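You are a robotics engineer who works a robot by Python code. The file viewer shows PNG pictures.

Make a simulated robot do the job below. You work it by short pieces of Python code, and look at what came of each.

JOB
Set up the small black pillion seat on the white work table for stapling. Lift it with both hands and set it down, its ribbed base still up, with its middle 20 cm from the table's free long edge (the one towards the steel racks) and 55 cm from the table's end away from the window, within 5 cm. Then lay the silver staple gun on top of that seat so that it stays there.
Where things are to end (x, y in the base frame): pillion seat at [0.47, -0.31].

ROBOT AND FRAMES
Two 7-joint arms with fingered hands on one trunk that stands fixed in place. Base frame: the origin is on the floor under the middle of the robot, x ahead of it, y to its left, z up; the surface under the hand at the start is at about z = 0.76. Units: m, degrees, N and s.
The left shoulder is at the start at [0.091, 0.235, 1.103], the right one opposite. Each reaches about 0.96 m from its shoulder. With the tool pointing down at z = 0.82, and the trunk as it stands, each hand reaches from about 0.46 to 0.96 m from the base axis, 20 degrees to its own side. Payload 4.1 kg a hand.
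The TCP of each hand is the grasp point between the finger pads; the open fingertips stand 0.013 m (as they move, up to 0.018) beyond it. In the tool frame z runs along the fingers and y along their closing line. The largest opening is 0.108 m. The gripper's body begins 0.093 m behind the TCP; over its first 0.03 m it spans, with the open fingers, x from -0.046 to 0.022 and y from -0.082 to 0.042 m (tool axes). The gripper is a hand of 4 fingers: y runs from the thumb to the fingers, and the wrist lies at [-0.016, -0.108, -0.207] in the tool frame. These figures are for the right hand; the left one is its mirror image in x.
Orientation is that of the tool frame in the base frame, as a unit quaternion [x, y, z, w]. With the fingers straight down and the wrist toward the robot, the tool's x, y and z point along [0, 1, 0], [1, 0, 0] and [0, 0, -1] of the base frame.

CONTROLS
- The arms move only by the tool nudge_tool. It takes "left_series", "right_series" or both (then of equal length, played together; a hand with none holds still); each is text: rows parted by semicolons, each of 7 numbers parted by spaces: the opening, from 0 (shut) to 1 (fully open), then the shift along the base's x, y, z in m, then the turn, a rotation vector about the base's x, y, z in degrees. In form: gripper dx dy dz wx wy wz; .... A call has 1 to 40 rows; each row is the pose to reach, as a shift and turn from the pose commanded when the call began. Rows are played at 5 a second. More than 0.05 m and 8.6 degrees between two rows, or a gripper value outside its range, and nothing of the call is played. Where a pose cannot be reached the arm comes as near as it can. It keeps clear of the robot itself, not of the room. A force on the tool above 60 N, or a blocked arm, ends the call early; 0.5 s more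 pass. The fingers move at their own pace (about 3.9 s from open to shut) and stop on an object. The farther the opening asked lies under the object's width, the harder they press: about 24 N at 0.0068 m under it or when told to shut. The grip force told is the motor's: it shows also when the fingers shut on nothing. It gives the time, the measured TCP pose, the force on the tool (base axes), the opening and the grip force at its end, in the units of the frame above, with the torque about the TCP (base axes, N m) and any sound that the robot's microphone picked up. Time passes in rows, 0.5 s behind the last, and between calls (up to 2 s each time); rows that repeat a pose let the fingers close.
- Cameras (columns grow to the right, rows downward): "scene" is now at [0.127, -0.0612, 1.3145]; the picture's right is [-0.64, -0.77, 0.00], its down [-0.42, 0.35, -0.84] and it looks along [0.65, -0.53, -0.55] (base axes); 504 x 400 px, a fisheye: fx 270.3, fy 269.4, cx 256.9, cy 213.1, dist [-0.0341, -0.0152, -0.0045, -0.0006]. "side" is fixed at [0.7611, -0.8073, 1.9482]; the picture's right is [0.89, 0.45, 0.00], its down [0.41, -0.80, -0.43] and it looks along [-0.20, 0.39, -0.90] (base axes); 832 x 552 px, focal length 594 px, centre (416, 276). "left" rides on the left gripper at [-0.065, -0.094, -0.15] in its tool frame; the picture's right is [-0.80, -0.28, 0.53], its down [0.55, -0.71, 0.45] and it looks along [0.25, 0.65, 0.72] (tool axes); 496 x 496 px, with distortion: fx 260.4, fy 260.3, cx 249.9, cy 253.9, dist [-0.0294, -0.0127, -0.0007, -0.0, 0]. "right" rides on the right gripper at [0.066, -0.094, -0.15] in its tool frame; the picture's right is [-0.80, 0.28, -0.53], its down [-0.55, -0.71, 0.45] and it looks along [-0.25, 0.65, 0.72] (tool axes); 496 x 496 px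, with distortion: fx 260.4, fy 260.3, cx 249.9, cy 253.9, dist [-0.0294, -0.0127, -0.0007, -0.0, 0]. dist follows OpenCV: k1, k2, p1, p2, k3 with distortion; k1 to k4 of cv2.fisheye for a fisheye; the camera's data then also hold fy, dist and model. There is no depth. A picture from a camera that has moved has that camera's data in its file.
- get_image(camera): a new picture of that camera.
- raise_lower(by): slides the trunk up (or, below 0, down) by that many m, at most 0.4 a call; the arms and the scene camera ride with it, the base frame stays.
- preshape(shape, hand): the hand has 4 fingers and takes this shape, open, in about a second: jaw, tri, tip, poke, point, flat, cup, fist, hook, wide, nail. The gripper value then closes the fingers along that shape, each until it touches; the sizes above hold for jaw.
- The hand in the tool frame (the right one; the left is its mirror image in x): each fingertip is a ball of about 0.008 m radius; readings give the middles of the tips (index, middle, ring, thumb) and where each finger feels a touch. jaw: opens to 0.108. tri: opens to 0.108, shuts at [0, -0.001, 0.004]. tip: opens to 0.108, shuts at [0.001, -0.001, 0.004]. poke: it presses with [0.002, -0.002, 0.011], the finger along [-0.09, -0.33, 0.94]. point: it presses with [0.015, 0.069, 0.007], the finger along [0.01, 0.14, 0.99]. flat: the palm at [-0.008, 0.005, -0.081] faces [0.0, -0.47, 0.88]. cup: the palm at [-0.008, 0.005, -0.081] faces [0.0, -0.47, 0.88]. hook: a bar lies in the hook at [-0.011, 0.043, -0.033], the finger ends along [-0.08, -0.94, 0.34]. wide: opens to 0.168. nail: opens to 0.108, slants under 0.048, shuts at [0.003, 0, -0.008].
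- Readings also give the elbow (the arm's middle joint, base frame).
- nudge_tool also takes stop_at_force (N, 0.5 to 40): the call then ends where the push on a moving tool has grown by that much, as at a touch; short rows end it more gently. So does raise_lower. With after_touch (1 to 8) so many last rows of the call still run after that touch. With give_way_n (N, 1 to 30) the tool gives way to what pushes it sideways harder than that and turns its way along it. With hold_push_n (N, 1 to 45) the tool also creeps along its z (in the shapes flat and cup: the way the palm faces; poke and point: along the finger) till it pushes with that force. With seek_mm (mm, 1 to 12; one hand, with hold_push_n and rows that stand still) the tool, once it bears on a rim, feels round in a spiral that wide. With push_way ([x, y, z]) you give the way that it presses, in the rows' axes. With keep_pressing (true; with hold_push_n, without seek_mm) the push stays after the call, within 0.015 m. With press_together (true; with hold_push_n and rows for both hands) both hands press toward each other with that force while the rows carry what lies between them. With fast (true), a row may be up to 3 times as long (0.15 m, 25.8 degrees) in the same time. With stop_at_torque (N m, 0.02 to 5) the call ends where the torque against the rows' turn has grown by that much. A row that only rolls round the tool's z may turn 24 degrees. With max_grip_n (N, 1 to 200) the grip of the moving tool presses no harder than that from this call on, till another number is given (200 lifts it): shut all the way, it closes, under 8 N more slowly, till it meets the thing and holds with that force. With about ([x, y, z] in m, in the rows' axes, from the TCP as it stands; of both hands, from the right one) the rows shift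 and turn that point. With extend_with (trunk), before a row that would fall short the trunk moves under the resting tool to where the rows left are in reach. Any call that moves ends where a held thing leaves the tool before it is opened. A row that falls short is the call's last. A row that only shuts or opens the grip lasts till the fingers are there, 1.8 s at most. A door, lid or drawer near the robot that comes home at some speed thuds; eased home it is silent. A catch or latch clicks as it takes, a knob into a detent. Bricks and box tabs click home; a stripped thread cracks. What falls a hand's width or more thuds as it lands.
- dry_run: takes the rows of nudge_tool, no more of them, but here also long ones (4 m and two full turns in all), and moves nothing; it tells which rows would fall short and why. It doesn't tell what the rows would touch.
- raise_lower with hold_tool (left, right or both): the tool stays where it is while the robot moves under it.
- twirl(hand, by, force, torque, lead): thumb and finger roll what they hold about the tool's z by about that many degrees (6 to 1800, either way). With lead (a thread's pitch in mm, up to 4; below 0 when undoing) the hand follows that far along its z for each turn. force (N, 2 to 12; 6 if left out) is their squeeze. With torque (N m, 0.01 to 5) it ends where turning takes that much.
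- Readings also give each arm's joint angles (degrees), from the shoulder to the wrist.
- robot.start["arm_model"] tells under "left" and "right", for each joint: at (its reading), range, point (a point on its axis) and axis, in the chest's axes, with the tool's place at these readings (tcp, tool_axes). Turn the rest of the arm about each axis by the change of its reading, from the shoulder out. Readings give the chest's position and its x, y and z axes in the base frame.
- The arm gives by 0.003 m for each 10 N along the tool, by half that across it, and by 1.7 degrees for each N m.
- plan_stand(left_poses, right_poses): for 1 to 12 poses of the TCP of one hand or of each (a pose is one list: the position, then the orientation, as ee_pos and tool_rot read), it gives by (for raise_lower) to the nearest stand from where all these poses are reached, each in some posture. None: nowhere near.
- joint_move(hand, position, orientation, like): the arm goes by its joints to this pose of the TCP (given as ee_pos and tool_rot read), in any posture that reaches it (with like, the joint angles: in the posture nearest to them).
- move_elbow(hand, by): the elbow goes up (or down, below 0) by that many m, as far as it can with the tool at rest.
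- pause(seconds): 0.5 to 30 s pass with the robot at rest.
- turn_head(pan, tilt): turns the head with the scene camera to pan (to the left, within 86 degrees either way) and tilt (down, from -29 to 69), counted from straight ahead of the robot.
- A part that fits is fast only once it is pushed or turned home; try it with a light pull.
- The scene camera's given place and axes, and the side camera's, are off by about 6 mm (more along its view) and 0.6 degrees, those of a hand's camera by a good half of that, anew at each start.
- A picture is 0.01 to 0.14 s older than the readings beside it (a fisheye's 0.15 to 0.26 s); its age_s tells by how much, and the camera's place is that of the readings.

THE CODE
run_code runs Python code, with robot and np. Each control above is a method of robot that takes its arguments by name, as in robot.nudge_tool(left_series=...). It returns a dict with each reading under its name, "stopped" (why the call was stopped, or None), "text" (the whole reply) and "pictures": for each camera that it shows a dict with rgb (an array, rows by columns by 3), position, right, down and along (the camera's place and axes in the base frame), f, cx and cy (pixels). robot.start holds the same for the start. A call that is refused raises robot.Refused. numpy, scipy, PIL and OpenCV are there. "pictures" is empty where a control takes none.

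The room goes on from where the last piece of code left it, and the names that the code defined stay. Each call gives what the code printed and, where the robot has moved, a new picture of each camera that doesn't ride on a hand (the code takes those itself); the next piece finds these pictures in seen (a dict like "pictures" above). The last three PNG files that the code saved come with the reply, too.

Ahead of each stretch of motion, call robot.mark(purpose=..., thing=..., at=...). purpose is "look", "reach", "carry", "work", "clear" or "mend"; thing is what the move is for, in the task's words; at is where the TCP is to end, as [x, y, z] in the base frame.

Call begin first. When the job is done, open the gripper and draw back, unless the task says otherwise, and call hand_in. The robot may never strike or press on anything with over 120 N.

Request:
begin()

```text
The code runs in /workdir/runs/start0.
clock: 0.0
left_ee_pos: [0.6625, 0.122, 1.0449]
left_tool_rot: [0.706, 0.708, 0.001, -0.002]
left_force: [-0.7, -0.5, 0.2]
left_torque: [-0.01, -0.03, 0.01]
left_grip_width: 0.1077
left_gripper_force: 0.1
left_shape: jaw
left_fingertips: [[-0.009, 0.0607, 0.0043], [0.0097, 0.0608, 0.0045], [0.0284, 0.0615, -0.0004], [0.007, -0.0617, 0.0024]]
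left_joint angles: [74.9, 46.1, -44.6, 114.2, 57.7, -103.6, 70.1]
left_elbow: [0.4293, 0.4129, 1.0854]
right_ee_pos: [0.4015, -0.3628, 1.049]
right_tool_rot: [0.707, 0.708, 0.0, -0.001]
right_force: [-0.3, -1.2, -0.3]
right_torque: [-0.02, 0.01, -0.01]
right_grip_width: 0.1079
right_gripper_force: 0.0
right_shape: jaw
right_fingertips: [[0.009, 0.0615, 0.0041], [-0.0097, 0.0618, 0.0043], [-0.0277, 0.0624, 0.0001], [-0.0073, -0.0614, 0.0019]]
right_joint angles: [3.5, 93.5, 33.0, 128.3, -88.6, 87.9, -139.0]
right_elbow: [0.105, -0.6162, 1.1297]
trunk travel left (down, up): [-0.594, 0.346]
chest position: [0.0024, -0.0014, 1.0872]
chest axes: [[1.0, 0.0004, -0.0033], [-0.0004, 1.0, 0.0012], [0.0033, -0.0012, 1.0]]
head pan, tilt: [-39.4, 33.0]
at 0 s; pictures: scene, side
```

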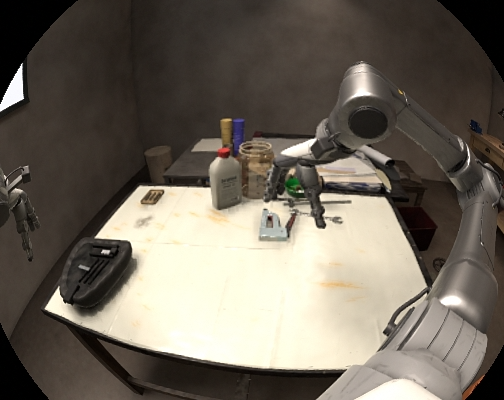

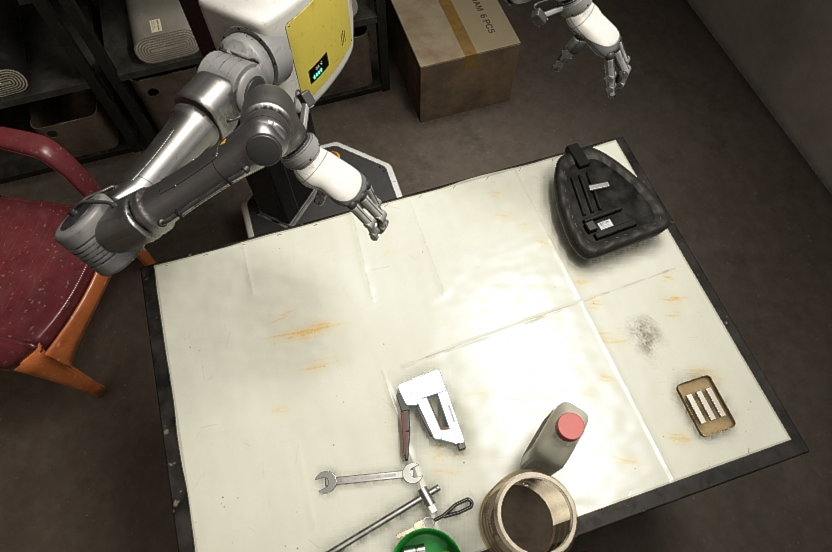

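```python
import cv2, os, json
from PIL import Image
print(robot.start.keys())
P=robot.start['pictures']
for k,v in P.items():
    print(k,{a:b for a,b in v.items() if a!='rgb'})
print(robot.start['arm_model'])
def save(im,name,crop=None,s=1):
    if crop: im=im[crop[1]:crop[3],crop[0]:crop[2]]
    im=cv2.resize(im,None,fx=s,fy=s,interpolation=cv2.INTER_CUBIC)
    Image.fromarray(im).save(name)
L=robot.get_image(camera='left');R=robot.get_image(camera='right')
print(L.keys(), L['text'])
L0=L['pictures']['left'];R0=R['pictures']['right']
print({a:b for a,b in L0.items() if a!='rgb'})
save(L0['rgb'],'l.png',s=2);save(R0['rgb'],'r.png',s=2)
save(P['side']['rgb'],'s.png',crop=(520,110,720,290),s=5)
```

```text
dict_keys(['stopped', 'text', 'clock', 'left_ee_pos', 'left_tool_rot', 'left_force', 'left_torque', 'left_grip_width', 'left_gripper_force', 'left_shape', 'left_fingertips', 'left_joint angles', 'left_elbow', 'right_ee_pos', 'right_tool_rot', 'right_force', 'right_torque', 'right_grip_width', 'right_gripper_force', 'right_shape', 'right_fingertips', 'right_joint angles', 'right_elbow', 'trunk travel left (down, up)', 'chest position', 'chest axes', 'head pan, tilt', 'pictures', 'arm_model'])
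scene {'position': array([ 0.127 , -0.0612,  1.3145]), 'right': array([-0.6351, -0.7725,  0.0012]), 'down': array([-0.4231,  0.3465, -0.8372]), 'along': array([ 0.6463, -0.5322, -0.5469]), 'f': 270.3, 'cx': 256.9, 'cy': 213.1, 'fy': 269.4, 'dist': array([-0.0341, -0.0152, -0.0045, -0.0006]), 'model': 'fisheye', 'age_s': 0.181}
right {'position': array([ 0.3089, -0.2972,  1.1978]), 'right': array([ 0.2853, -0.7983,  0.5305]), 'down': array([-0.7055, -0.5495, -0.4476]), 'along': array([ 0.6488, -0.2466, -0.7199]), 'f': 260.4, 'cx': 249.9, 'cy': 253.9, 'fy': 260.3, 'dist': array([-0.0294, -0.0127, -0.0007, -0.    ,  0.    ]), 'model': 'radial', 'age_s': 0.073}
left {'position': array([0.5701, 0.0566, 1.1943]), 'right': array([-0.2821, -0.797 , -0.5341]), 'down': array([-0.7061,  0.5493, -0.4467]), 'along': array([ 0.6494,  0.2512, -0.7178]), 'f': 260.4, 'cx': 249.9, 'cy': 253.9, 'fy': 260.3, 'dist': array([-0.0294, -0.0127, -0.0007, -0.    ,  0.    ]), 'model': 'radial', 'age_s': 0.099}
side {'position': array([ 0.7611, -0.8073,  1.9482]), 'right': array([0.8916, 0.4528, 0.    ]), 'down': array([ 0.4079, -0.8034, -0.4338]), 'along': array([-0.1964,  0.3868, -0.901 ]), 'f': 594.5, 'cx': 416.0, 'cy': 276.0, 'age_s': 0.078}
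{'left': {'at': [74.86, 46.13, -44.65, 114.21, 57.66, -103.56, 70.14], 'range': [[-66.0, 170.0], [-23.0, 147.0], [-147.0, 147.0], [2.0, 144.0], [-164.0, 164.0], [-115.0, 115.0], [-172.0, 172.0]], 'point': [[0.0664, 0.1669, 0.0003], [0.0873, 0.2358, 0.0157], [0.1844, 0.2966, 0.0073], [0.427, 0.4145, 0.0], [0.4708, 0.3233, 0.044], [0.5467, 0.1404, 0.1681], [0.58, 0.1404, 0.1244]], 'axis': [[0.001, -0.9557, -0.2944], [0.258, -0.2842, 0.9234], [-0.845, -0.5297, 0.0731], [0.1519, -0.3688, -0.917], [-0.1211, 0.9138, -0.3876], [-0.7475, -0.3409, -0.5701], [-0.6065, 0.0003, 0.7951]], 'slides': [False, False, False, False, False, False, False], 'tcp': [0.6561, 0.1241, -0.0382], 'tool_axes': [[-0.0009, 1.0, -0.001], [1.0, 0.0009, 0.0059], [0.0059, -0.001, -1.0]]}, 'right': {'at': [3.53, 93.51, 32.99, 128.32, -88.64, 87.93, -138.97], 'range': [[-66.0, 170.0], [-23.0, 147.0], [-147.0, 147.0], [2.0, 144.0], [-164.0, 164.0], [-115.0, 115.0], [-172.0, 172.0]], 'point': [[0.0664, -0.1644, 0.0007], [0.0677, -0.238, 0.0008], [0.0694, -0.3526, 0.0081], [0.0985, -0.6185, 0.0437], [0.1801, -0.5728, 0.102], [0.2854, -0.3762, 0.172], [0.3187, -0.3762, 0.1282]], 'axis': [[-0.001, -0.955, 0.2966], [-0.9979, -0.0183, -0.0622], [0.0144, -0.9979, 0.0628], [-0.5964, 0.0419, 0.8016], [0.6207, 0.6572, 0.4275], [-0.5229, 0.7533, -0.3989], [0.6062, -0.0003, -0.7953]], 'slides': [False, False, False, False, False, False, False], 'tcp': [0.3947, -0.3601, -0.0344], 'tool_axes': [[-0.0011, 1.0, -0.0012], [1.0, 0.0011, 0.0055], [0.0055, -0.0012, -1.0]]}}
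dict_keys(['stopped', 'text', 'taken', 'pictures']) taken
{'position': array([0.5701, 0.0566, 1.1943]), 'right': array([-0.2821, -0.797 , -0.5341]), 'down': array([-0.7061,  0.5493, -0.4467]), 'along': array([ 0.6494,  0.2512, -0.7178]), 'f': 260.4, 'cx': 249.9, 'cy': 253.9, 'fy': 260.3, 'dist': array([-0.0294, -0.0127, -0.0007, -0.    ,  0.    ]), 'model': 'radial', 'age_s': 0.099}
at 0 s; pictures: l.png, r.png, s.png
```

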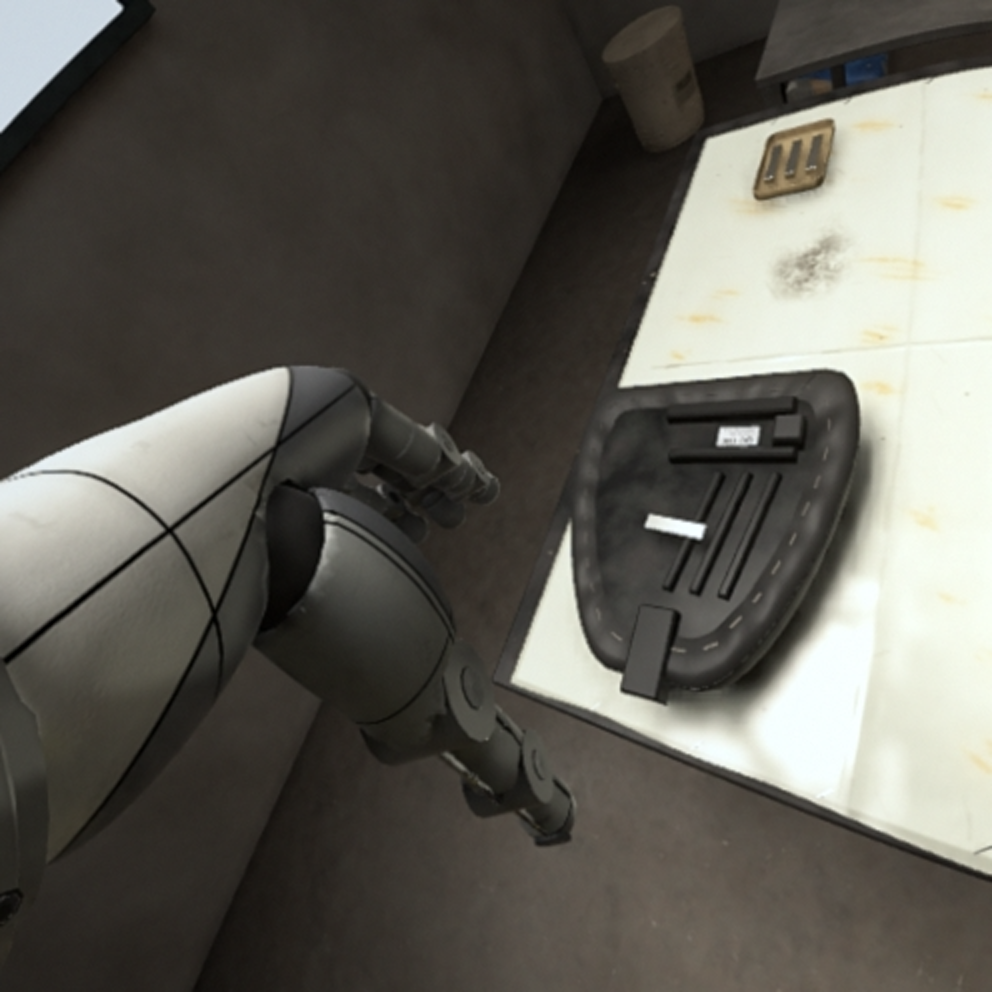

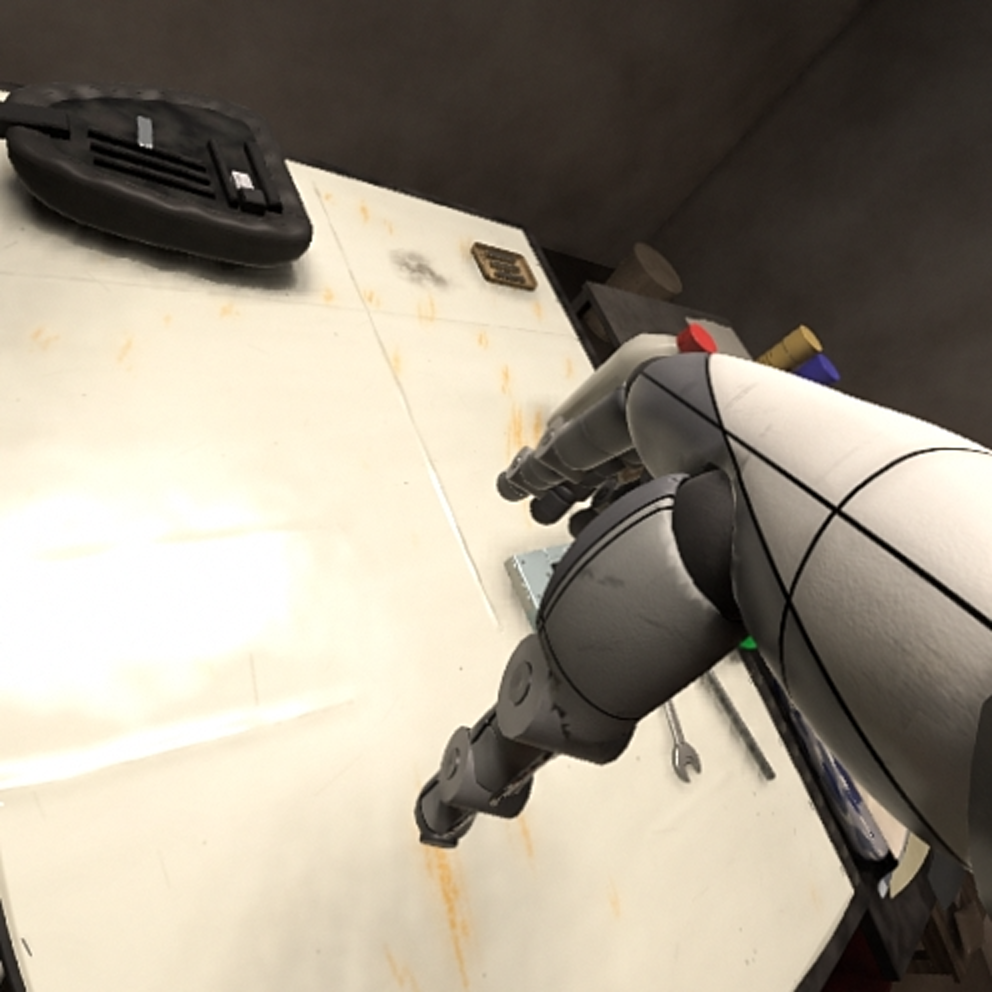

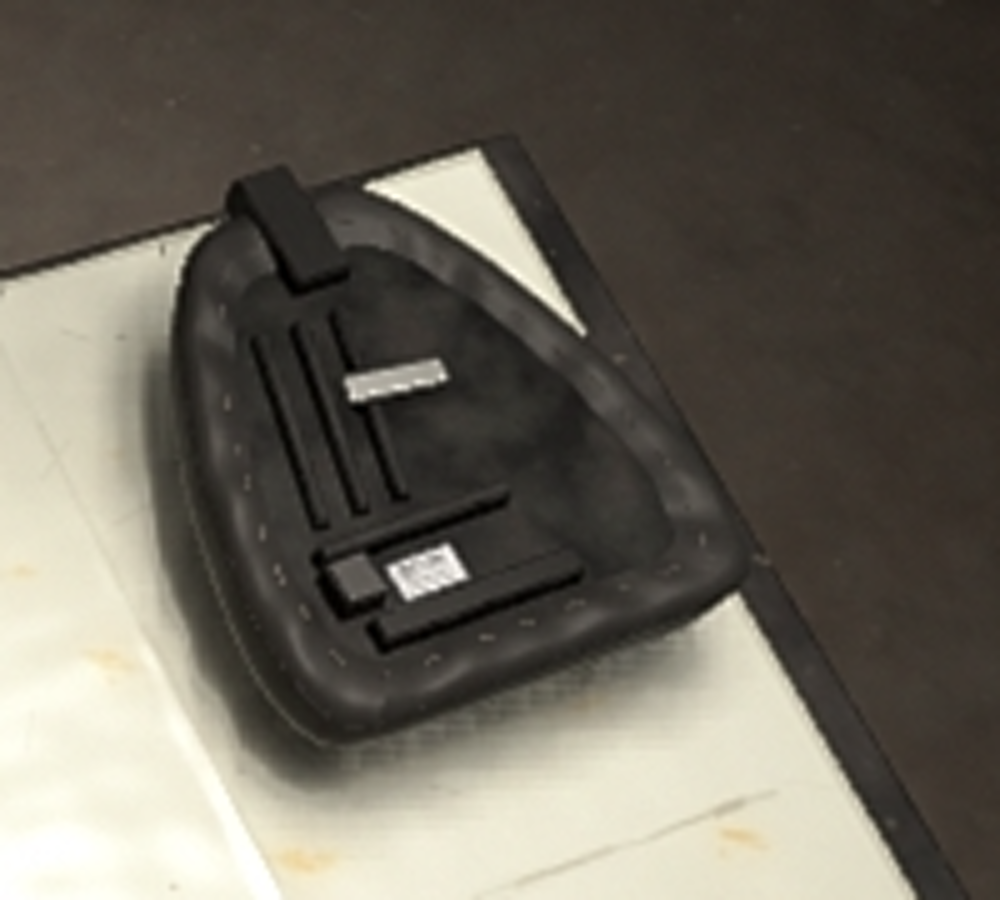

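```python
from scipy.spatial.transform import Rotation as Rot
np.set_printoptions(precision=4,suppress=True)
def camR(c): return np.array([c['right'],c['down'],c['along']])
def Kof(c): return np.array([[c['f'],0,c['cx']],[0,c.get('fy',c['f']),c['cy']],[0,0,1.]])
def proj(c,X):
    X=np.atleast_2d(np.array(X,float)); Y=(X-c['position'])@camR(c).T
    z=Y[:,2]; x=Y[:,0]/z;y=Y[:,1]/z
    m=c.get('model')
    if m=='fisheye':
        r=np.hypot(Y[:,0],Y[:,1])+1e-12; th=np.arctan2(r,z);k=c['dist']
        td=th*(1+k[0]*th**2+k[1]*th**4+k[2]*th**6+k[3]*th**8); x=Y[:,0]/r*td;y=Y[:,1]/r*td
    elif m=='radial':
        k1,k2,p1,p2,k3=c['dist'];r2=x*x+y*y;f=1+k1*r2+k2*r2**2+k3*r2**3
        x,y=x*f+2*p1*x*y+p2*(r2+2*x*x),y*f+p1*(r2+2*y*y)+2*p2*x*y
    return np.stack([c['f']*x+c['cx'],c.get('fy',c['f'])*y+c['cy']],1)
def ray(c,uv):
    p=np.array(uv,float).reshape(1,1,2);m=c.get('model')
    if m=='fisheye': q=cv2.fisheye.undistortPoints(p,Kof(c),np.array(c['dist'],float))
    elif m=='radial': q=cv2.undistortPoints(p,Kof(c),np.array(c['dist'],float))
    else: q=cv2.undistortPoints(p,Kof(c),None)
    d=np.array([*q.ravel(),1.])@camR(c);return d/np.linalg.norm(d)
def onz(c,uv,z):
    d=ray(c,uv);return c['position']+d*(z-c['position'][2])/d[2]
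def tri(*obs):
    A=np.zeros((3,3));b=np.zeros(3)
    for c,uv in obs:
        d=ray(c,uv);M=np.eye(3)-np.outer(d,d);A+=M;b+=M@c['position']
    X=np.linalg.solve(A,b)
    return X,[np.round(proj(c,X)[0]-uv,1).tolist() for c,uv in obs]
def top(c,z,x0,x1,y0,y1,res=0.001,grid=0.05):
    xs=np.arange(x1,x0,-res);ys=np.arange(y1,y0,-res)
    XX,YY=np.meshgrid(xs,ys,indexing='ij')
    uv=proj(c,np.stack([XX.ravel(),YY.ravel(),np.full(XX.size,z)],1)).astype(np.float32)
    im=cv2.remap(np.ascontiguousarray(c['rgb']),uv[:,0].reshape(XX.shape),uv[:,1].reshape(XX.shape),cv2.INTER_CUBIC)
    if grid:
        ov=im.copy()
        for x in np.arange(np.ceil(x0/grid)*grid,x1,grid):
            r=int(round((x1-x)/res));cv2.line(ov,(0,r),(im.shape[1],r),(0,200,255),1)
        for y in np.arange(np.ceil(y0/grid)*grid,y1,grid):
            r=int(round((y1-y)/res));cv2.line(ov,(r,0),(r,im.shape[0]),(0,200,255),1)
        im=cv2.addWeighted(im,.7,ov,.3,0)
        for x in np.arange(np.ceil(x0/grid)*grid,x1,grid):
            r=int(round((x1-x)/res));cv2.putText(im,'%.2f'%x,(0,r),0,.4,(255,0,0))
        for y in np.arange(np.ceil(y0/grid)*grid,y1,grid):
            r=int(round((y1-y)/res));cv2.putText(im,'%.2f'%y,(r-15,10),0,.35,(255,0,0))
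    return im
S0=P['side'];C0=P['scene']
sd=lambda u,v:(520+(u+.5)/5-.5,110+(v+.5)/5-.5)
h=lambda u,v:((u+.5)/2-.5,(v+.5)/2-.5)
print('table corner white',tri((S0,sd(481,149)),(L0,h(511,682))))
print('far corner white',tri((S0,(790,439)),(L0,h(707,138)),(R0,h(522,229))))
print('label',tri((S0,sd(427,571)),(L0,h(738,436)),(R0,h(242,180))))
print('metal',tri((S0,sd(396,380)),(L0,h(675,526)),(R0,h(145,133))))
save(top(S0,.76,.1,1.2,-1.2,.3,res=.0015,grid=.1),'t.png')
save(C0['rgb'],'c.png',crop=(30,210,170,330),s=7)
save(S0['rgb'],'g.png',crop=(370,355,490,475),s=8)
```

```text
table corner white (array([0.7743, 0.2667, 0.7567]), [[-0.6, 0.4], [-0.8, -0.3]])
far corner white (array([ 1.3167, -0.2809,  0.759 ]), [[0.1, -0.1], [0.2, 0.6], [0.3, -0.3]])
label (array([ 0.8268, -0.0215,  0.8206]), [[-0.5, -0.2], [-0.9, 0.5], [0.9, 0.3]])
metal (array([0.7812, 0.0586, 0.8311]), [[-0.6, 0.2], [-0.8, 0.4], [0.6, -0.2]])
at 0 s; pictures: t.png, c.png, g.png
```

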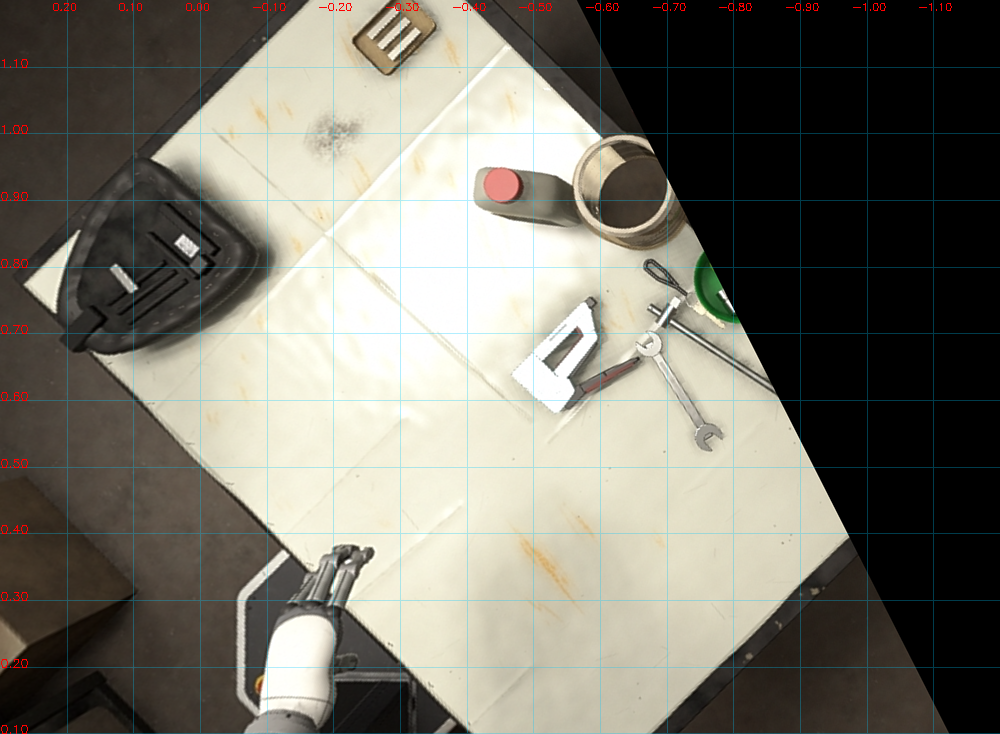

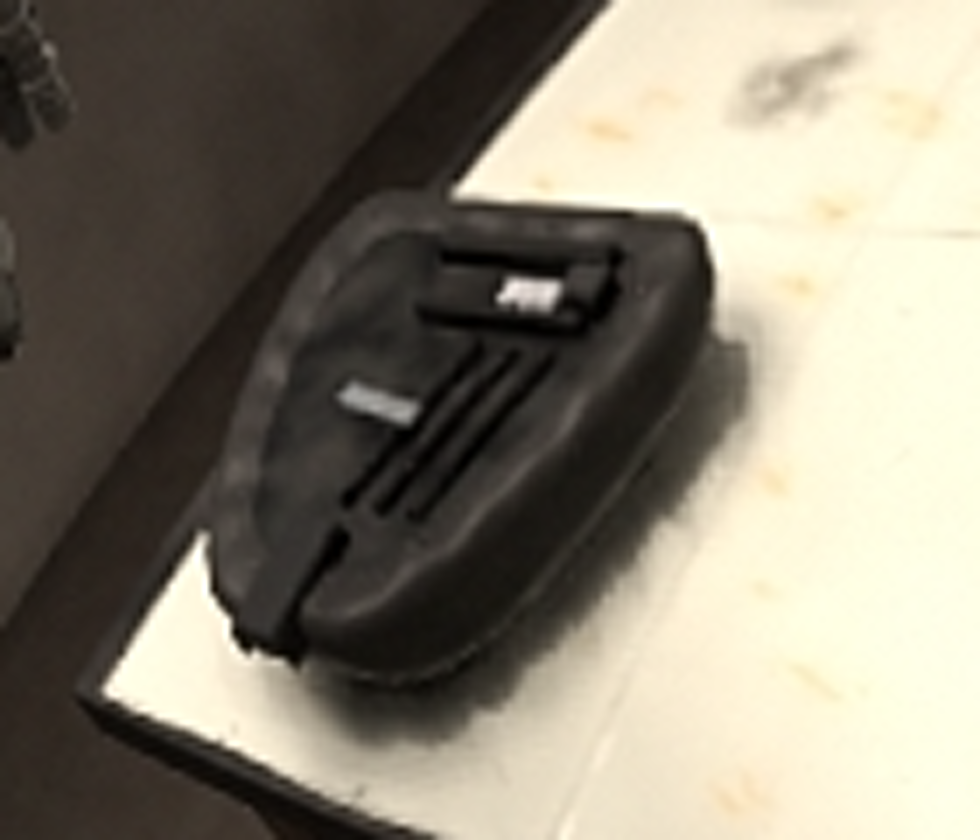

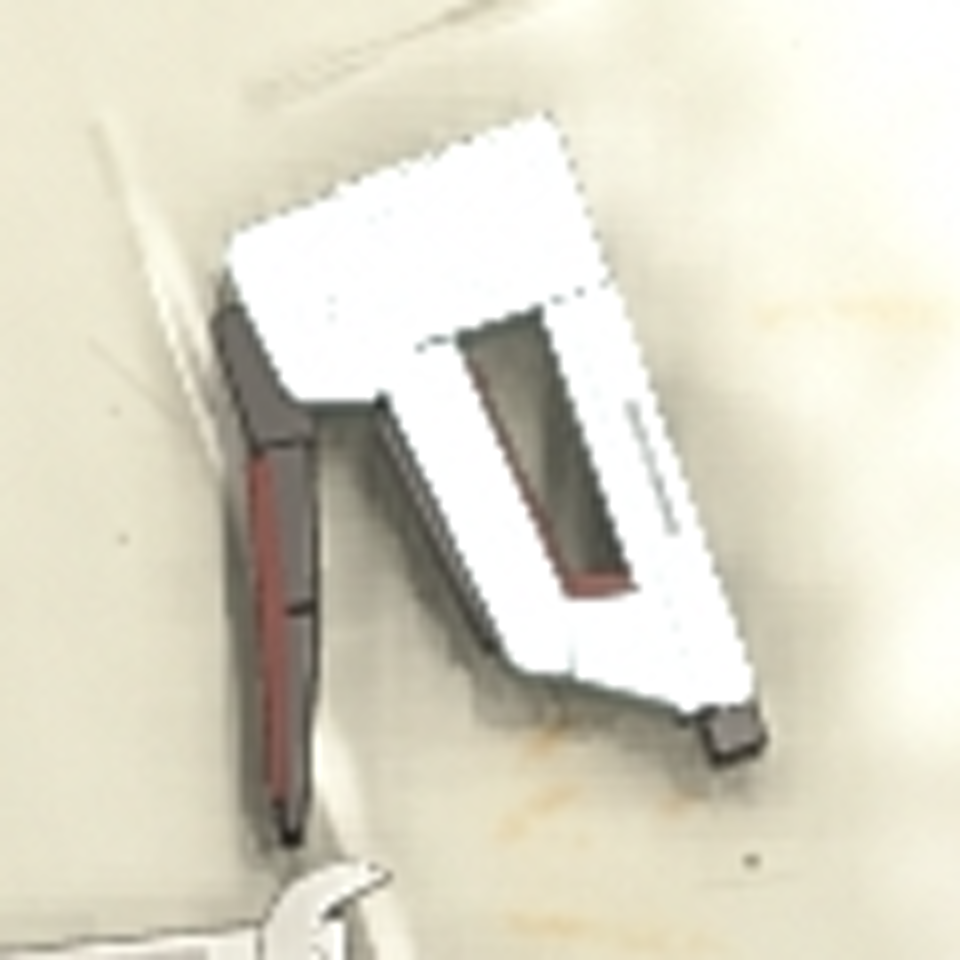

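```python
def gam(im,g=.55): return (255*(im/255.)**g).astype(np.uint8)
ims=[gam(top(c,.82,.6,1.0,-.15,.25,res=.0007)) for c in (S0,L0,R0,C0)]
save(np.vstack([np.hstack(ims[:2]),np.hstack(ims[2:])]),'t.png')
save(gam(R0['rgb']),'r.png',crop=(0,20,180,160),s=6)
save(gam(L0['rgb']),'l.png',crop=(265,170,450,370),s=5)
```

```text
at 0 s; pictures: t.png, r.png, l.png
```

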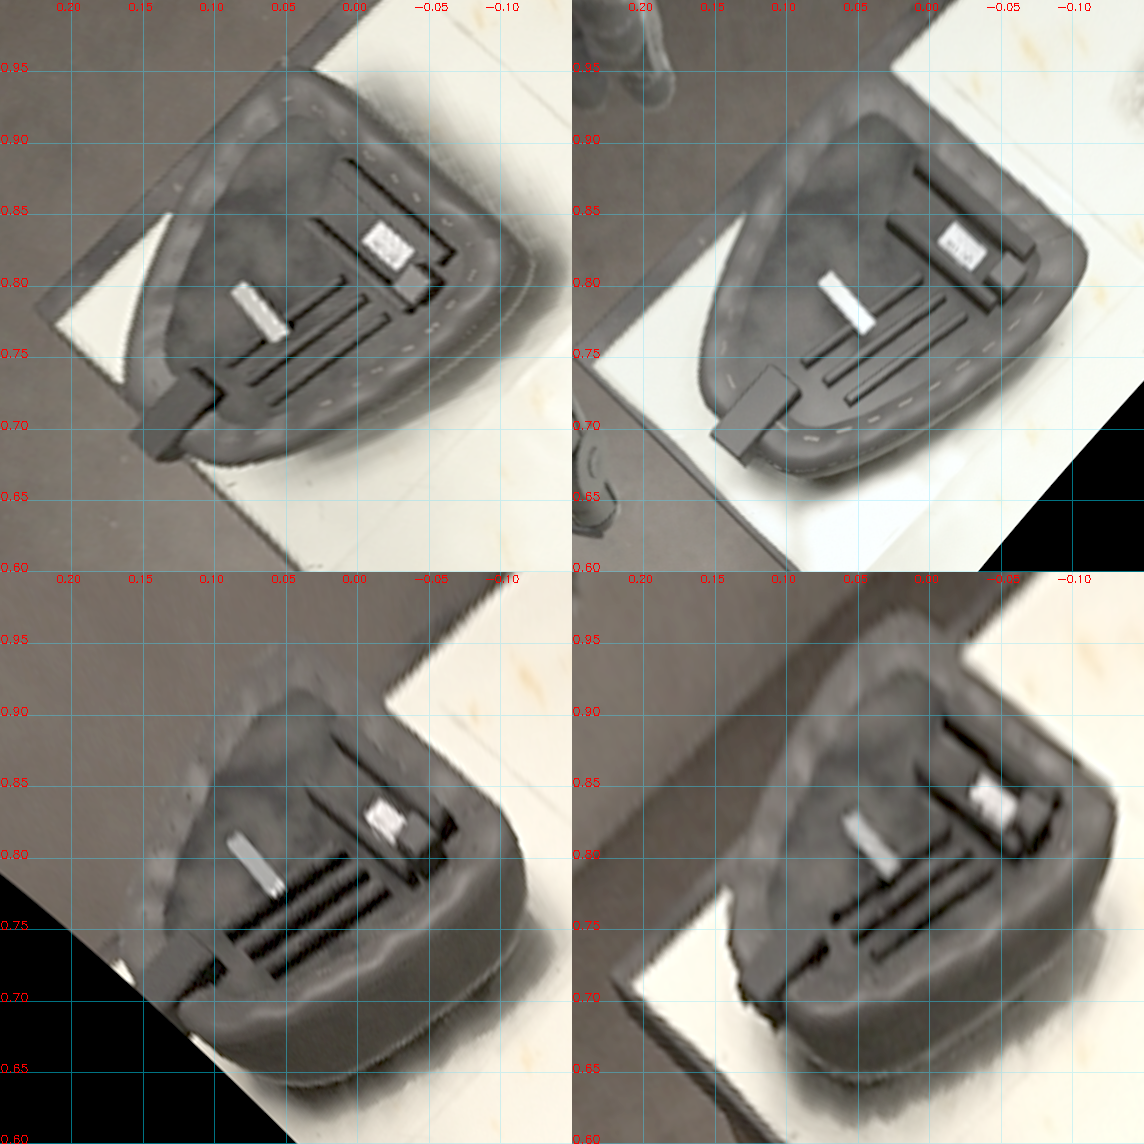

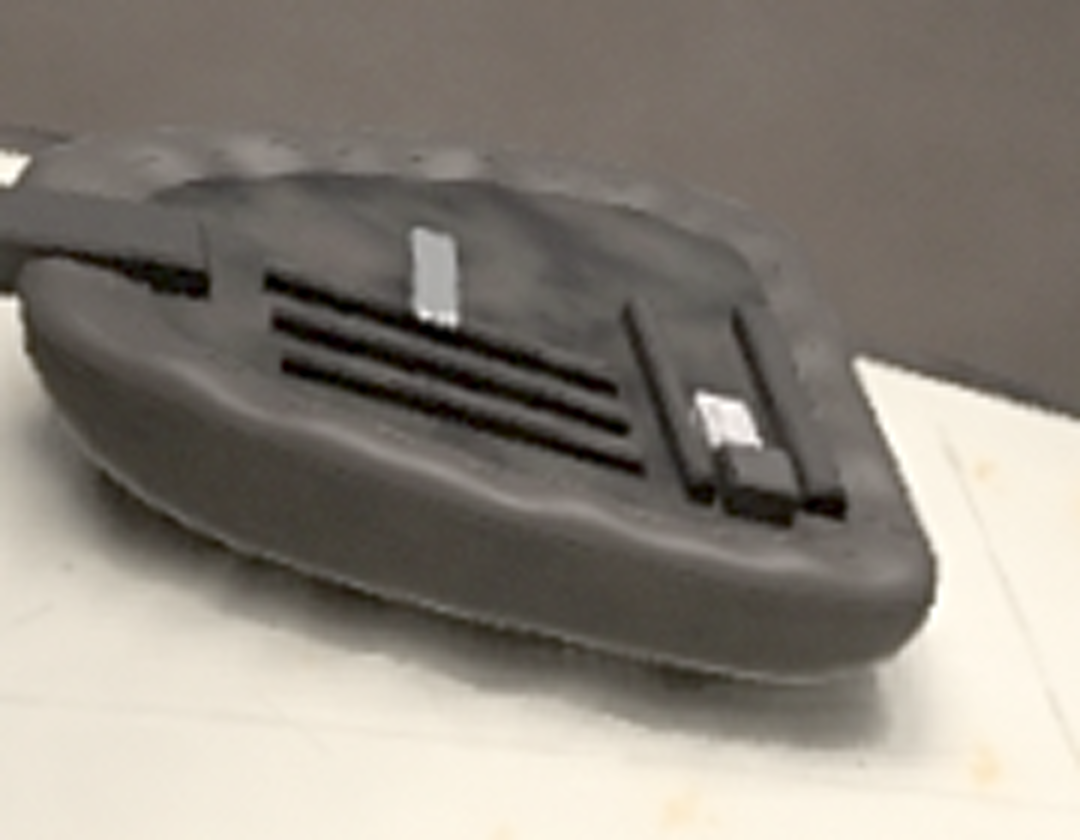

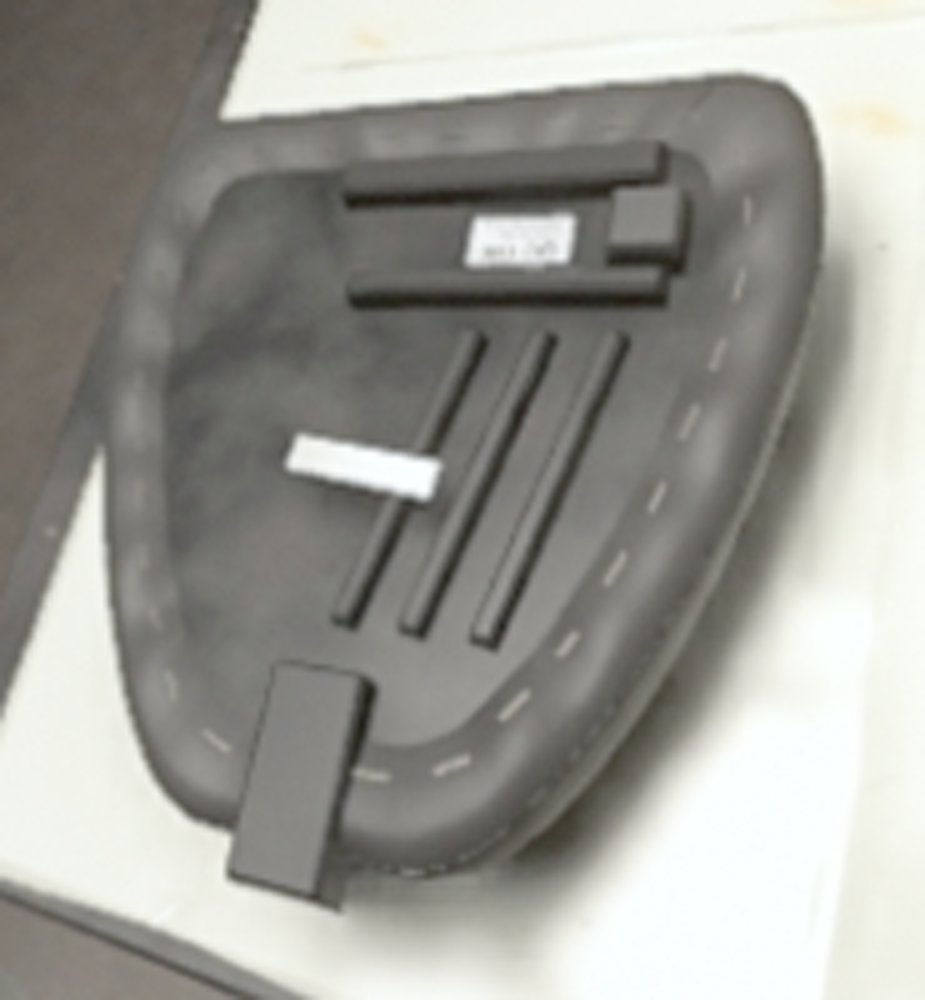

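```python
r6=lambda u,v:((u+.5)/6-.5,20+(v+.5)/6-.5)
l5=lambda u,v:(265+(u+.5)/5-.5,170+(v+.5)/5-.5)
c7=lambda u,v:(30+(u+.5)/7-.5,210+(v+.5)/7-.5)
seamR=[r6(*p) for p in [(120,487),(240,548),(400,597),(560,638),(700,668),(800,683)]]
seamL=[l5(*p) for p in [(410,872),(540,803),(630,700),(740,520),(790,390)]]
seamS=[sd(*p) for p in [(178,450),(200,540),(230,625),(270,700),(310,735)]]
import matplotlib; matplotlib.use('Agg')
import matplotlib.pyplot as plt
fig,ax=plt.subplots(2,2,figsize=(11,11))
for a,z in zip(ax.ravel(),(.77,.78,.79,.80)):
    for c,s,col in((R0,seamR,'r'),(L0,seamL,'g'),(S0,seamS,'b')):
        p=np.array([onz(c,q,z) for q in s]);a.plot(-p[:,1],p[:,0],col+'o-')
    a.set_title(z);a.axis('equal');a.grid()
plt.savefig('p.png')
print('bump',tri((S0,sd(355,578)),(L0,l5(644,216)),(R0,r6(760,466))))
print('tongue in',tri((L0,l5(364,676)),(R0,r6(208,268)),(S0,sd(297,278))))
print('rib3 a',tri((L0,l5(485,635)),(R0,r6(284,355)),(S0,sd(262,335))))
print('rib3 b',tri((L0,l5(613,333)),(R0,r6(642,458)),(S0,sd(322,520))))
print('back rib R',tri((L0,l5(660,158)),(R0,r6(825,493)),(S0,sd(383,625))))
print('back rib L',tri((L0,l5(346,175)),(R0,r6(752,303)),(S0,sd(576,558))))
save(gam(S0['rgb']),'s.png',crop=(520,110,720,290),s=5)
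```

```text
Traceback (most recent call last):
  File "code4", line 8, in <module>
    import matplotlib; matplotlib.use('Agg')
    ^^^^^^^^^^^^^^^^^
ModuleNotFoundError: No module named 'matplotlib'
at 0 s; pictures: none, as the robot has not moved
```

```python
a=np.radians(-41);U=np.array([np.cos(a),np.sin(a),0]);V=np.array([-np.sin(a),np.cos(a),0]);Z=np.array([0,0,1.])
O=np.array([.79,.04,0])
uvf=lambda p:np.array([(p-O)@U,(p-O)@V])
for z in (.77,.78,.79,.80):
    print(z)
    for c,s,col in((R0,seamR,'r'),(L0,seamL,'l'),(S0,seamS,'s')):
        print(col,[tuple(np.round(uvf(onz(c,q,z))*1000).astype(int).tolist()) for q in s])
print('bump',tri((S0,sd(355,578)),(L0,l5(644,216)),(R0,r6(760,466))))
print('tongue in',tri((L0,l5(364,676)),(R0,r6(208,268)),(S0,sd(297,278))))
print('rib3 a',tri((L0,l5(485,635)),(R0,r6(284,355)),(S0,sd(262,335))))
print('rib3 b',tri((L0,l5(613,333)),(R0,r6(642,458)),(S0,sd(322,520))))
print('back rib R',tri((L0,l5(660,158)),(R0,r6(825,493)),(S0,sd(383,625))))
print('back rib L',tri((L0,l5(346,175)),(R0,r6(752,303)),(S0,sd(576,558))))
def topuv(c,z,O,U,V,half=.16,res=.0006,grid=.05):
    s=np.arange(half,-half,-res);A,B=np.meshgrid(s,s,indexing='ij')
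    X=O+A.reshape(-1,1)*U+B.reshape(-1,1)*V;X[:,2]=z
    uv=proj(c,X).astype(np.float32)
    im=cv2.remap(np.ascontiguousarray(c['rgb']),uv[:,0].reshape(A.shape),uv[:,1].reshape(A.shape),cv2.INTER_CUBIC)
    ov=im.copy()
    for g in np.arange(-10,11)*grid:
        r=int(round((half-g)/res));col=(255,0,0) if abs(g)<1e-6 else (0,200,255)
        cv2.line(ov,(0,r),(len(s),r),col,1);cv2.line(ov,(r,0),(r,len(s)),col,1)
    return cv2.addWeighted(im,.8,ov,.2,0)
ims=[gam(topuv(c,z,O,U,V)) for c,z in ((S0,.815),(L0,.815),(R0,.815),(S0,.758))]
save(np.vstack([np.hstack(ims[:2]),np.hstack(ims[2:])]),'t.png')
save(gam(S0['rgb']),'s.png',crop=(520,110,720,290),s=5)
```

```text
0.77
r [(-112, -34), (-83, -57), (-41, -71), (5, -83), (49, -90), (83, -92)]
l [(-126, -12), (-97, -45), (-61, -65), (-1, -88), (44, -97)]
s [(-53, -68), (-6, -82), (39, -90), (81, -92), (103, -84)]
0.78
r [(-113, -47), (-84, -69), (-43, -83), (1, -94), (44, -101), (78, -103)]
l [(-127, -15), (-99, -47), (-64, -66), (-5, -89), (39, -98)]
s [(-48, -73), (-1, -87), (44, -95), (84, -97), (107, -89)]
0.79
r [(-113, -59), (-86, -81), (-45, -95), (-2, -105), (40, -112), (73, -114)]
l [(-128, -17), (-101, -49), (-67, -68), (-9, -90), (34, -99)]
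s [(-43, -78), (3, -91), (48, -100), (88, -102), (110, -94)]
0.8
r [(-114, -72), (-87, -93), (-48, -106), (-5, -117), (35, -123), (67, -125)]
l [(-129, -20), (-103, -51), (-70, -69), (-13, -91), (29, -100)]
s [(-38, -83), (8, -96), (52, -105), (92, -107), (114, -99)]
bump (array([ 0.8   , -0.0492,  0.8341]), [[-0.3, 0.1], [-0.4, 0.8], [0.6, -0.3]])
tongue in (array([0.7227, 0.0908, 0.831 ]), [[-0.5, 0.6], [0.2, -0.7], [-0.4, 0.5]])
rib3 a (array([0.7181, 0.058 , 0.8251]), [[-1.3, 1.0], [1.1, -0.6], [-0.9, 0.5]])
rib3 b (array([ 0.7772, -0.0221,  0.8254]), [[-0.5, 0.9], [0.7, -0.5], [-0.4, 0.2]])
back rib R (array([ 0.8177, -0.0647,  0.8297]), [[-1.3, 1.1], [0.9, -0.8], [-1.1, 0.5]])
back rib L (array([0.8825, 0.008 , 0.8299]), [[-0.6, 0.9], [1.1, 0.2], [-0.3, -0.3]])
at 0 s; pictures: t.png, s.png
```

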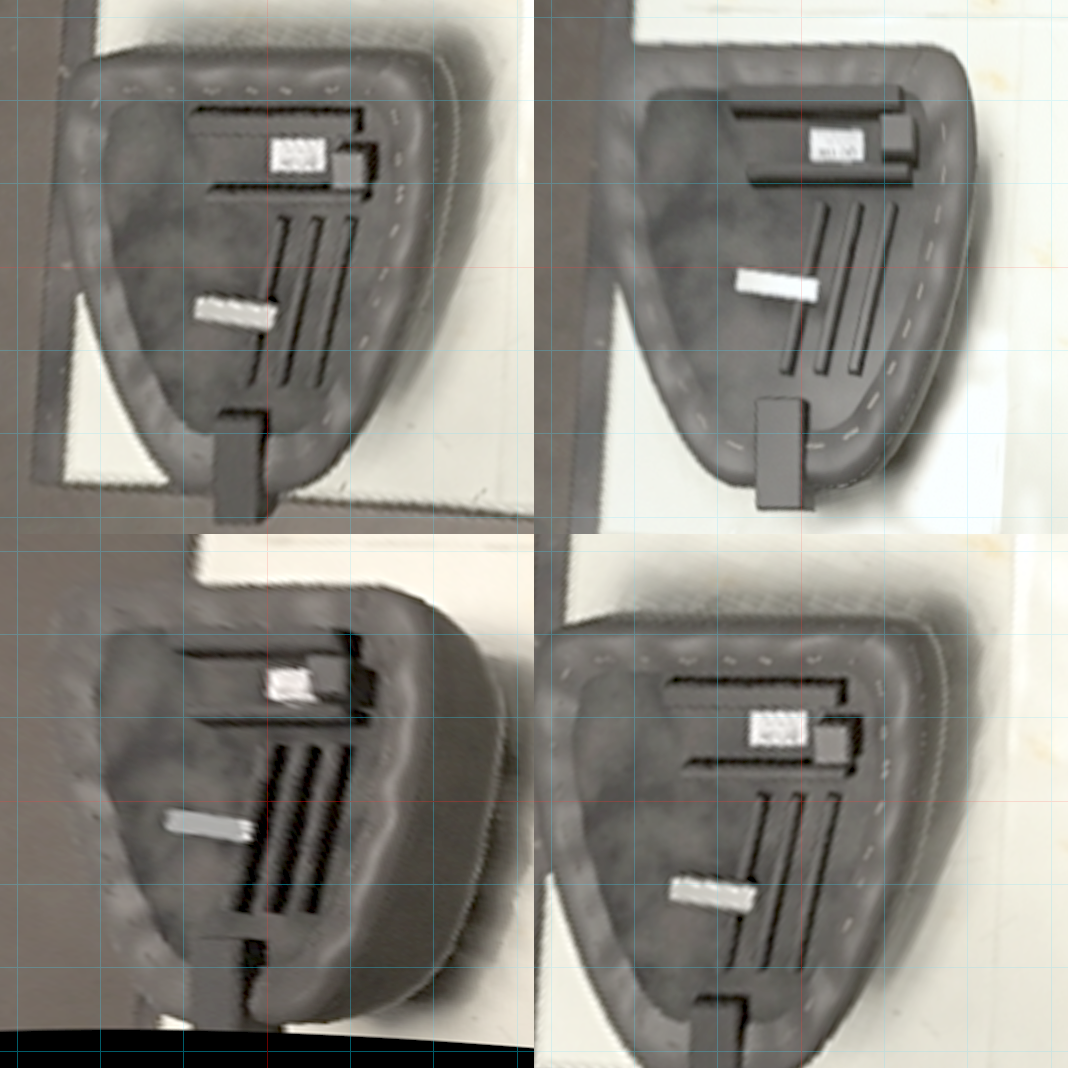

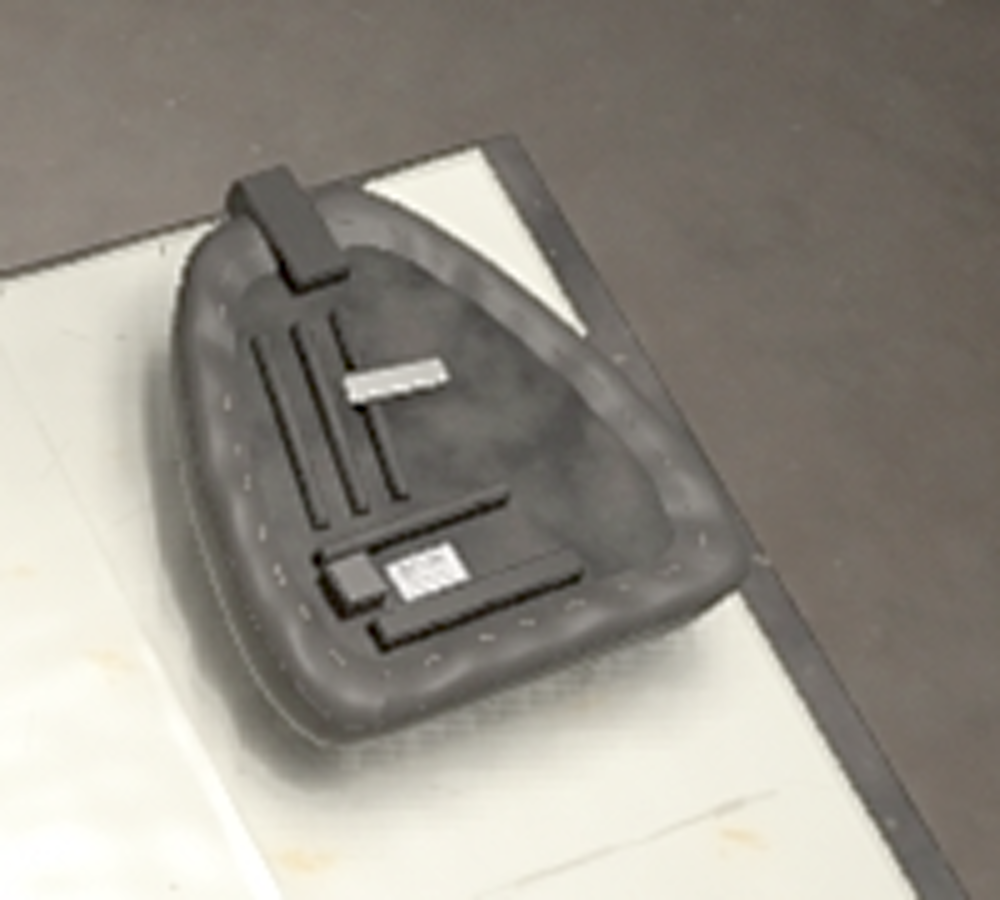

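```python
from scipy.optimize import least_squares
AM=robot.start['arm_model'];CH=np.array(robot.start['chest position']);CA=np.array(robot.start['chest axes'])
def fk(hand,q,dz=0):
    m=AM[hand];R=np.eye(3);t=np.zeros(3);pts=[]
    for i in range(7):
        p=np.array(m['point'][i]);a=np.array(m['axis'][i]);a=a/np.linalg.norm(a)
        pts.append(R@p+t)
        Ri=Rot.from_rotvec(a*np.radians(q[i]-m['at'][i])).as_matrix()
        t=t+R@(p-Ri@p);R=R@Ri
    w=lambda p:CH+CA.T@p+Z*dz
    return w(R@np.array(m['tcp'])+t),CA.T@R@np.array(m['tool_axes']).T,[w(p) for p in pts]
for hd in('left','right'):
    p,R_,pts=fk(hd,AM[hd]['at']);print(p,pts[1],pts[3],pts[5],np.linalg.norm(pts[3]-pts[1]),np.linalg.norm(pts[5]-pts[3]))
nt=np.array([0,-.47,.88]);nt/=np.linalg.norm(nt);ft=np.array([0,nt[2],-nt[1]]);xt=np.array([1.,0,0])
def flatpose(hand,M,yaw,pitch,half=.104,toe=12,lean=0,tipt=None,du=.012):
    s=1 if hand=='right' else -1
    a=np.radians(yaw);U=np.array([np.cos(a),np.sin(a),0]);V=np.array([-np.sin(a),np.cos(a),0])
    t=np.radians(toe);n=s*V*np.cos(t)+U*np.sin(t);e=U*np.cos(t)-s*V*np.sin(t)
    l=np.radians(lean);dn=-Z*np.cos(l)+n*np.sin(l);n2=n*np.cos(l)+Z*np.sin(l)
    p=np.radians(pitch);f=dn*np.cos(p)+e*np.sin(p)
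    R=np.column_stack([np.cross(f,n2),f,n2])@np.column_stack([xt,ft,nt]).T
    if tipt is None: tipt=np.array([-.01*s,.114,-.021])
    tip=M-s*V*half+e*du-n*.008
    return tip-R@tipt,R
M0=O+.014*U+.011*V;M0[2]=.785
SH={'left':np.array([.091,.235,1.103]),'right':np.array([.091,-.235,1.103])}
def wrist(hand,p,R): return p+R@np.array([-.016*(1 if hand=='right' else -1),-.108,-.207])
def p7(p,R): return [*map(float,p),*map(float,Rot.from_matrix(R).as_quat())]
for pitch in (30,35,40,45):
  for yaw1 in (-41,-20):
    M1=np.array([.47,-.31,.785])+.007*np.array([np.cos(np.radians(yaw1)),np.sin(np.radians(yaw1)),0])
    ps={hd:[flatpose(hd,M,y,pitch,half=hf) for M,y,hf in((M0,-41,.13),(M0,-41,.104),(M1+Z*.05,yaw1,.104),(M1,yaw1,.104))] for hd in SH}
    print(pitch,yaw1,{hd:[round(float(np.linalg.norm(wrist(hd,*x)-SH[hd])),3) for x in ps[hd]] for hd in SH},
      robot.plan_stand(left_poses=[p7(*x) for x in ps['left']],right_poses=[p7(*x) for x in ps['right']])['text'])
```

```text
[0.6583 0.123  1.047 ] [0.0897 0.2344 1.1029] [0.4292 0.4133 1.0863] [0.5496 0.139  1.2537] 0.38415769028859414 0.3430998384273699
[ 0.3971 -0.3613  1.0511] [ 0.0702 -0.2394  1.0875] [ 0.1013 -0.6199  1.1298] [ 0.2885 -0.3777  1.2578] 0.3841480176523317 0.33181622796032895
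30 -41 {'left': [0.721, 0.704, 0.506, 0.511], 'right': [0.558, 0.582, 0.204, 0.216]} by: None
30 -20 {'left': [0.721, 0.704, 0.47, 0.476], 'right': [0.558, 0.582, 0.258, 0.267]} by: None
35 -41 {'left': [0.705, 0.688, 0.487, 0.493], 'right': [0.556, 0.581, 0.188, 0.205]} by: None
35 -20 {'left': [0.705, 0.688, 0.457, 0.464], 'right': [0.556, 0.581, 0.239, 0.252]} by: None
40 -41 {'left': [0.691, 0.674, 0.47, 0.478], 'right': [0.557, 0.581, 0.176, 0.198]} by: None
40 -20 {'left': [0.691, 0.674, 0.445, 0.454], 'right': [0.557, 0.581, 0.224, 0.241]} by: -0.1
45 -41 {'left': [0.68, 0.661, 0.455, 0.466], 'right': [0.558, 0.583, 0.169, 0.196]} by: None
45 -20 {'left': [0.68, 0.661, 0.435, 0.446], 'right': [0.558, 0.583, 0.212, 0.234]} by: None
at 0 s; pictures: scene, side
```

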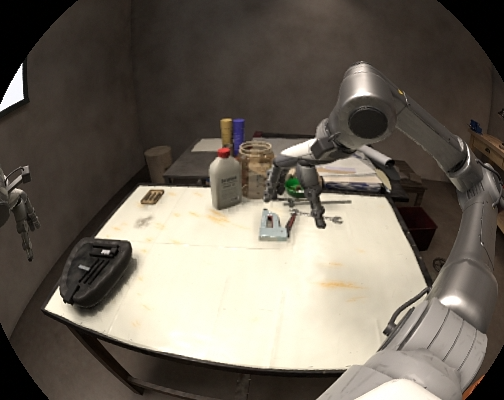

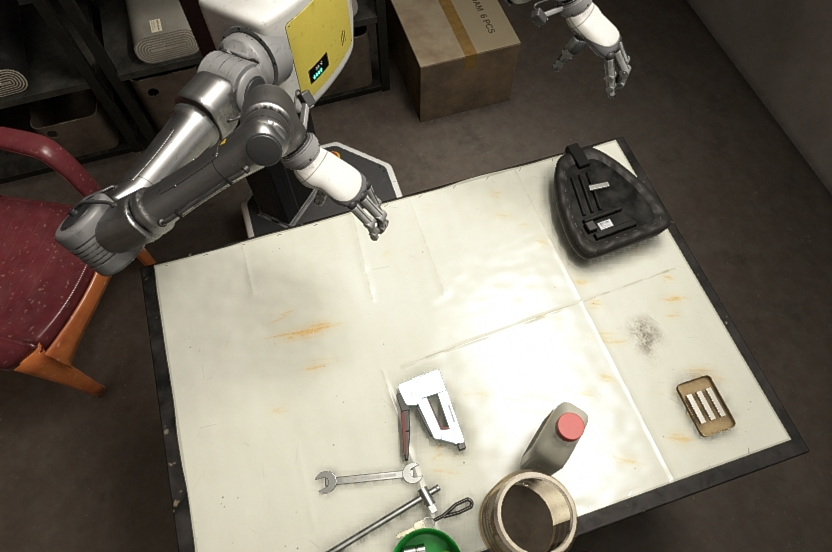

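```python
import time
t0=time.time()
def ps1(hd,x): return robot.plan_stand(**{hd+'_poses':[p7(*x)]})['by']
for pitch in (30,35,40,45,50,60):
    print('pick',pitch,[ps1(hd,flatpose(hd,M0,-41,pitch,half=hf)) for hd in SH for hf in (.125,.1)])
for pitch in (35,40,45,50):
  for yaw1 in (-41,-25,-15,0,15):
    M1=np.array([.47,-.31,.785])+.007*np.array([np.cos(np.radians(yaw1)),np.sin(np.radians(yaw1)),0])
    print('place',pitch,yaw1,[ps1(hd,flatpose(hd,M1+Z*dz,yaw1,pitch)) for hd in SH for dz in (.05,0)])
print(time.time()-t0)
```

```text
pick 30 [None, None, 0.0, 0.0]
pick 35 [None, 0.0, 0.0, 0.0]
pick 40 [-0.1, -0.1, 0.0, -0.1]
pick 45 [-0.1, -0.1, 0.0, -0.1]
pick 50 [-0.1, -0.1, 0.0, 0.0]
pick 60 [-0.1, -0.1, -0.1, -0.1]
place 35 -41 [0.0, 0.0, -0.2, 0.1]
place 35 -25 [0.0, 0.0, 0.0, 0.0]
place 35 -15 [0.0, 0.0, 0.0, 0.0]
place 35 0 [0.0, 0.0, 0.0, 0.0]
place 35 15 [0.0, 0.0, 0.0, 0.0]
place 40 -41 [0.0, 0.0, -0.2, 0.2]
place 40 -25 [0.0, 0.0, -0.1, 0.1]
place 40 -15 [0.0, 0.0, 0.0, 0.0]
place 40 0 [0.0, 0.0, 0.0, 0.0]
place 40 15 [0.0, 0.0, 0.0, 0.0]
place 45 -41 [0.0, 0.0, -0.2, 0.1]
place 45 -25 [0.0, 0.0, 0.1, 0.1]
place 45 -15 [0.0, 0.0, 0.0, 0.0]
place 45 0 [0.0, 0.0, 0.0, 0.0]
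place 45 15 [0.0, 0.0, 0.0, 0.0]
place 50 -41 [0.0, 0.0, 0.2, 0.1]
place 50 -25 [0.0, 0.0, 0.1, 0.1]
place 50 -15 [0.0, 0.0, 0.1, 0.0]
place 50 0 [0.0, 0.0, 0.0, 0.0]
place 50 15 [0.0, 0.0, 0.0, 0.0]
10.319910049438477
at 0 s; pictures: scene, side
```

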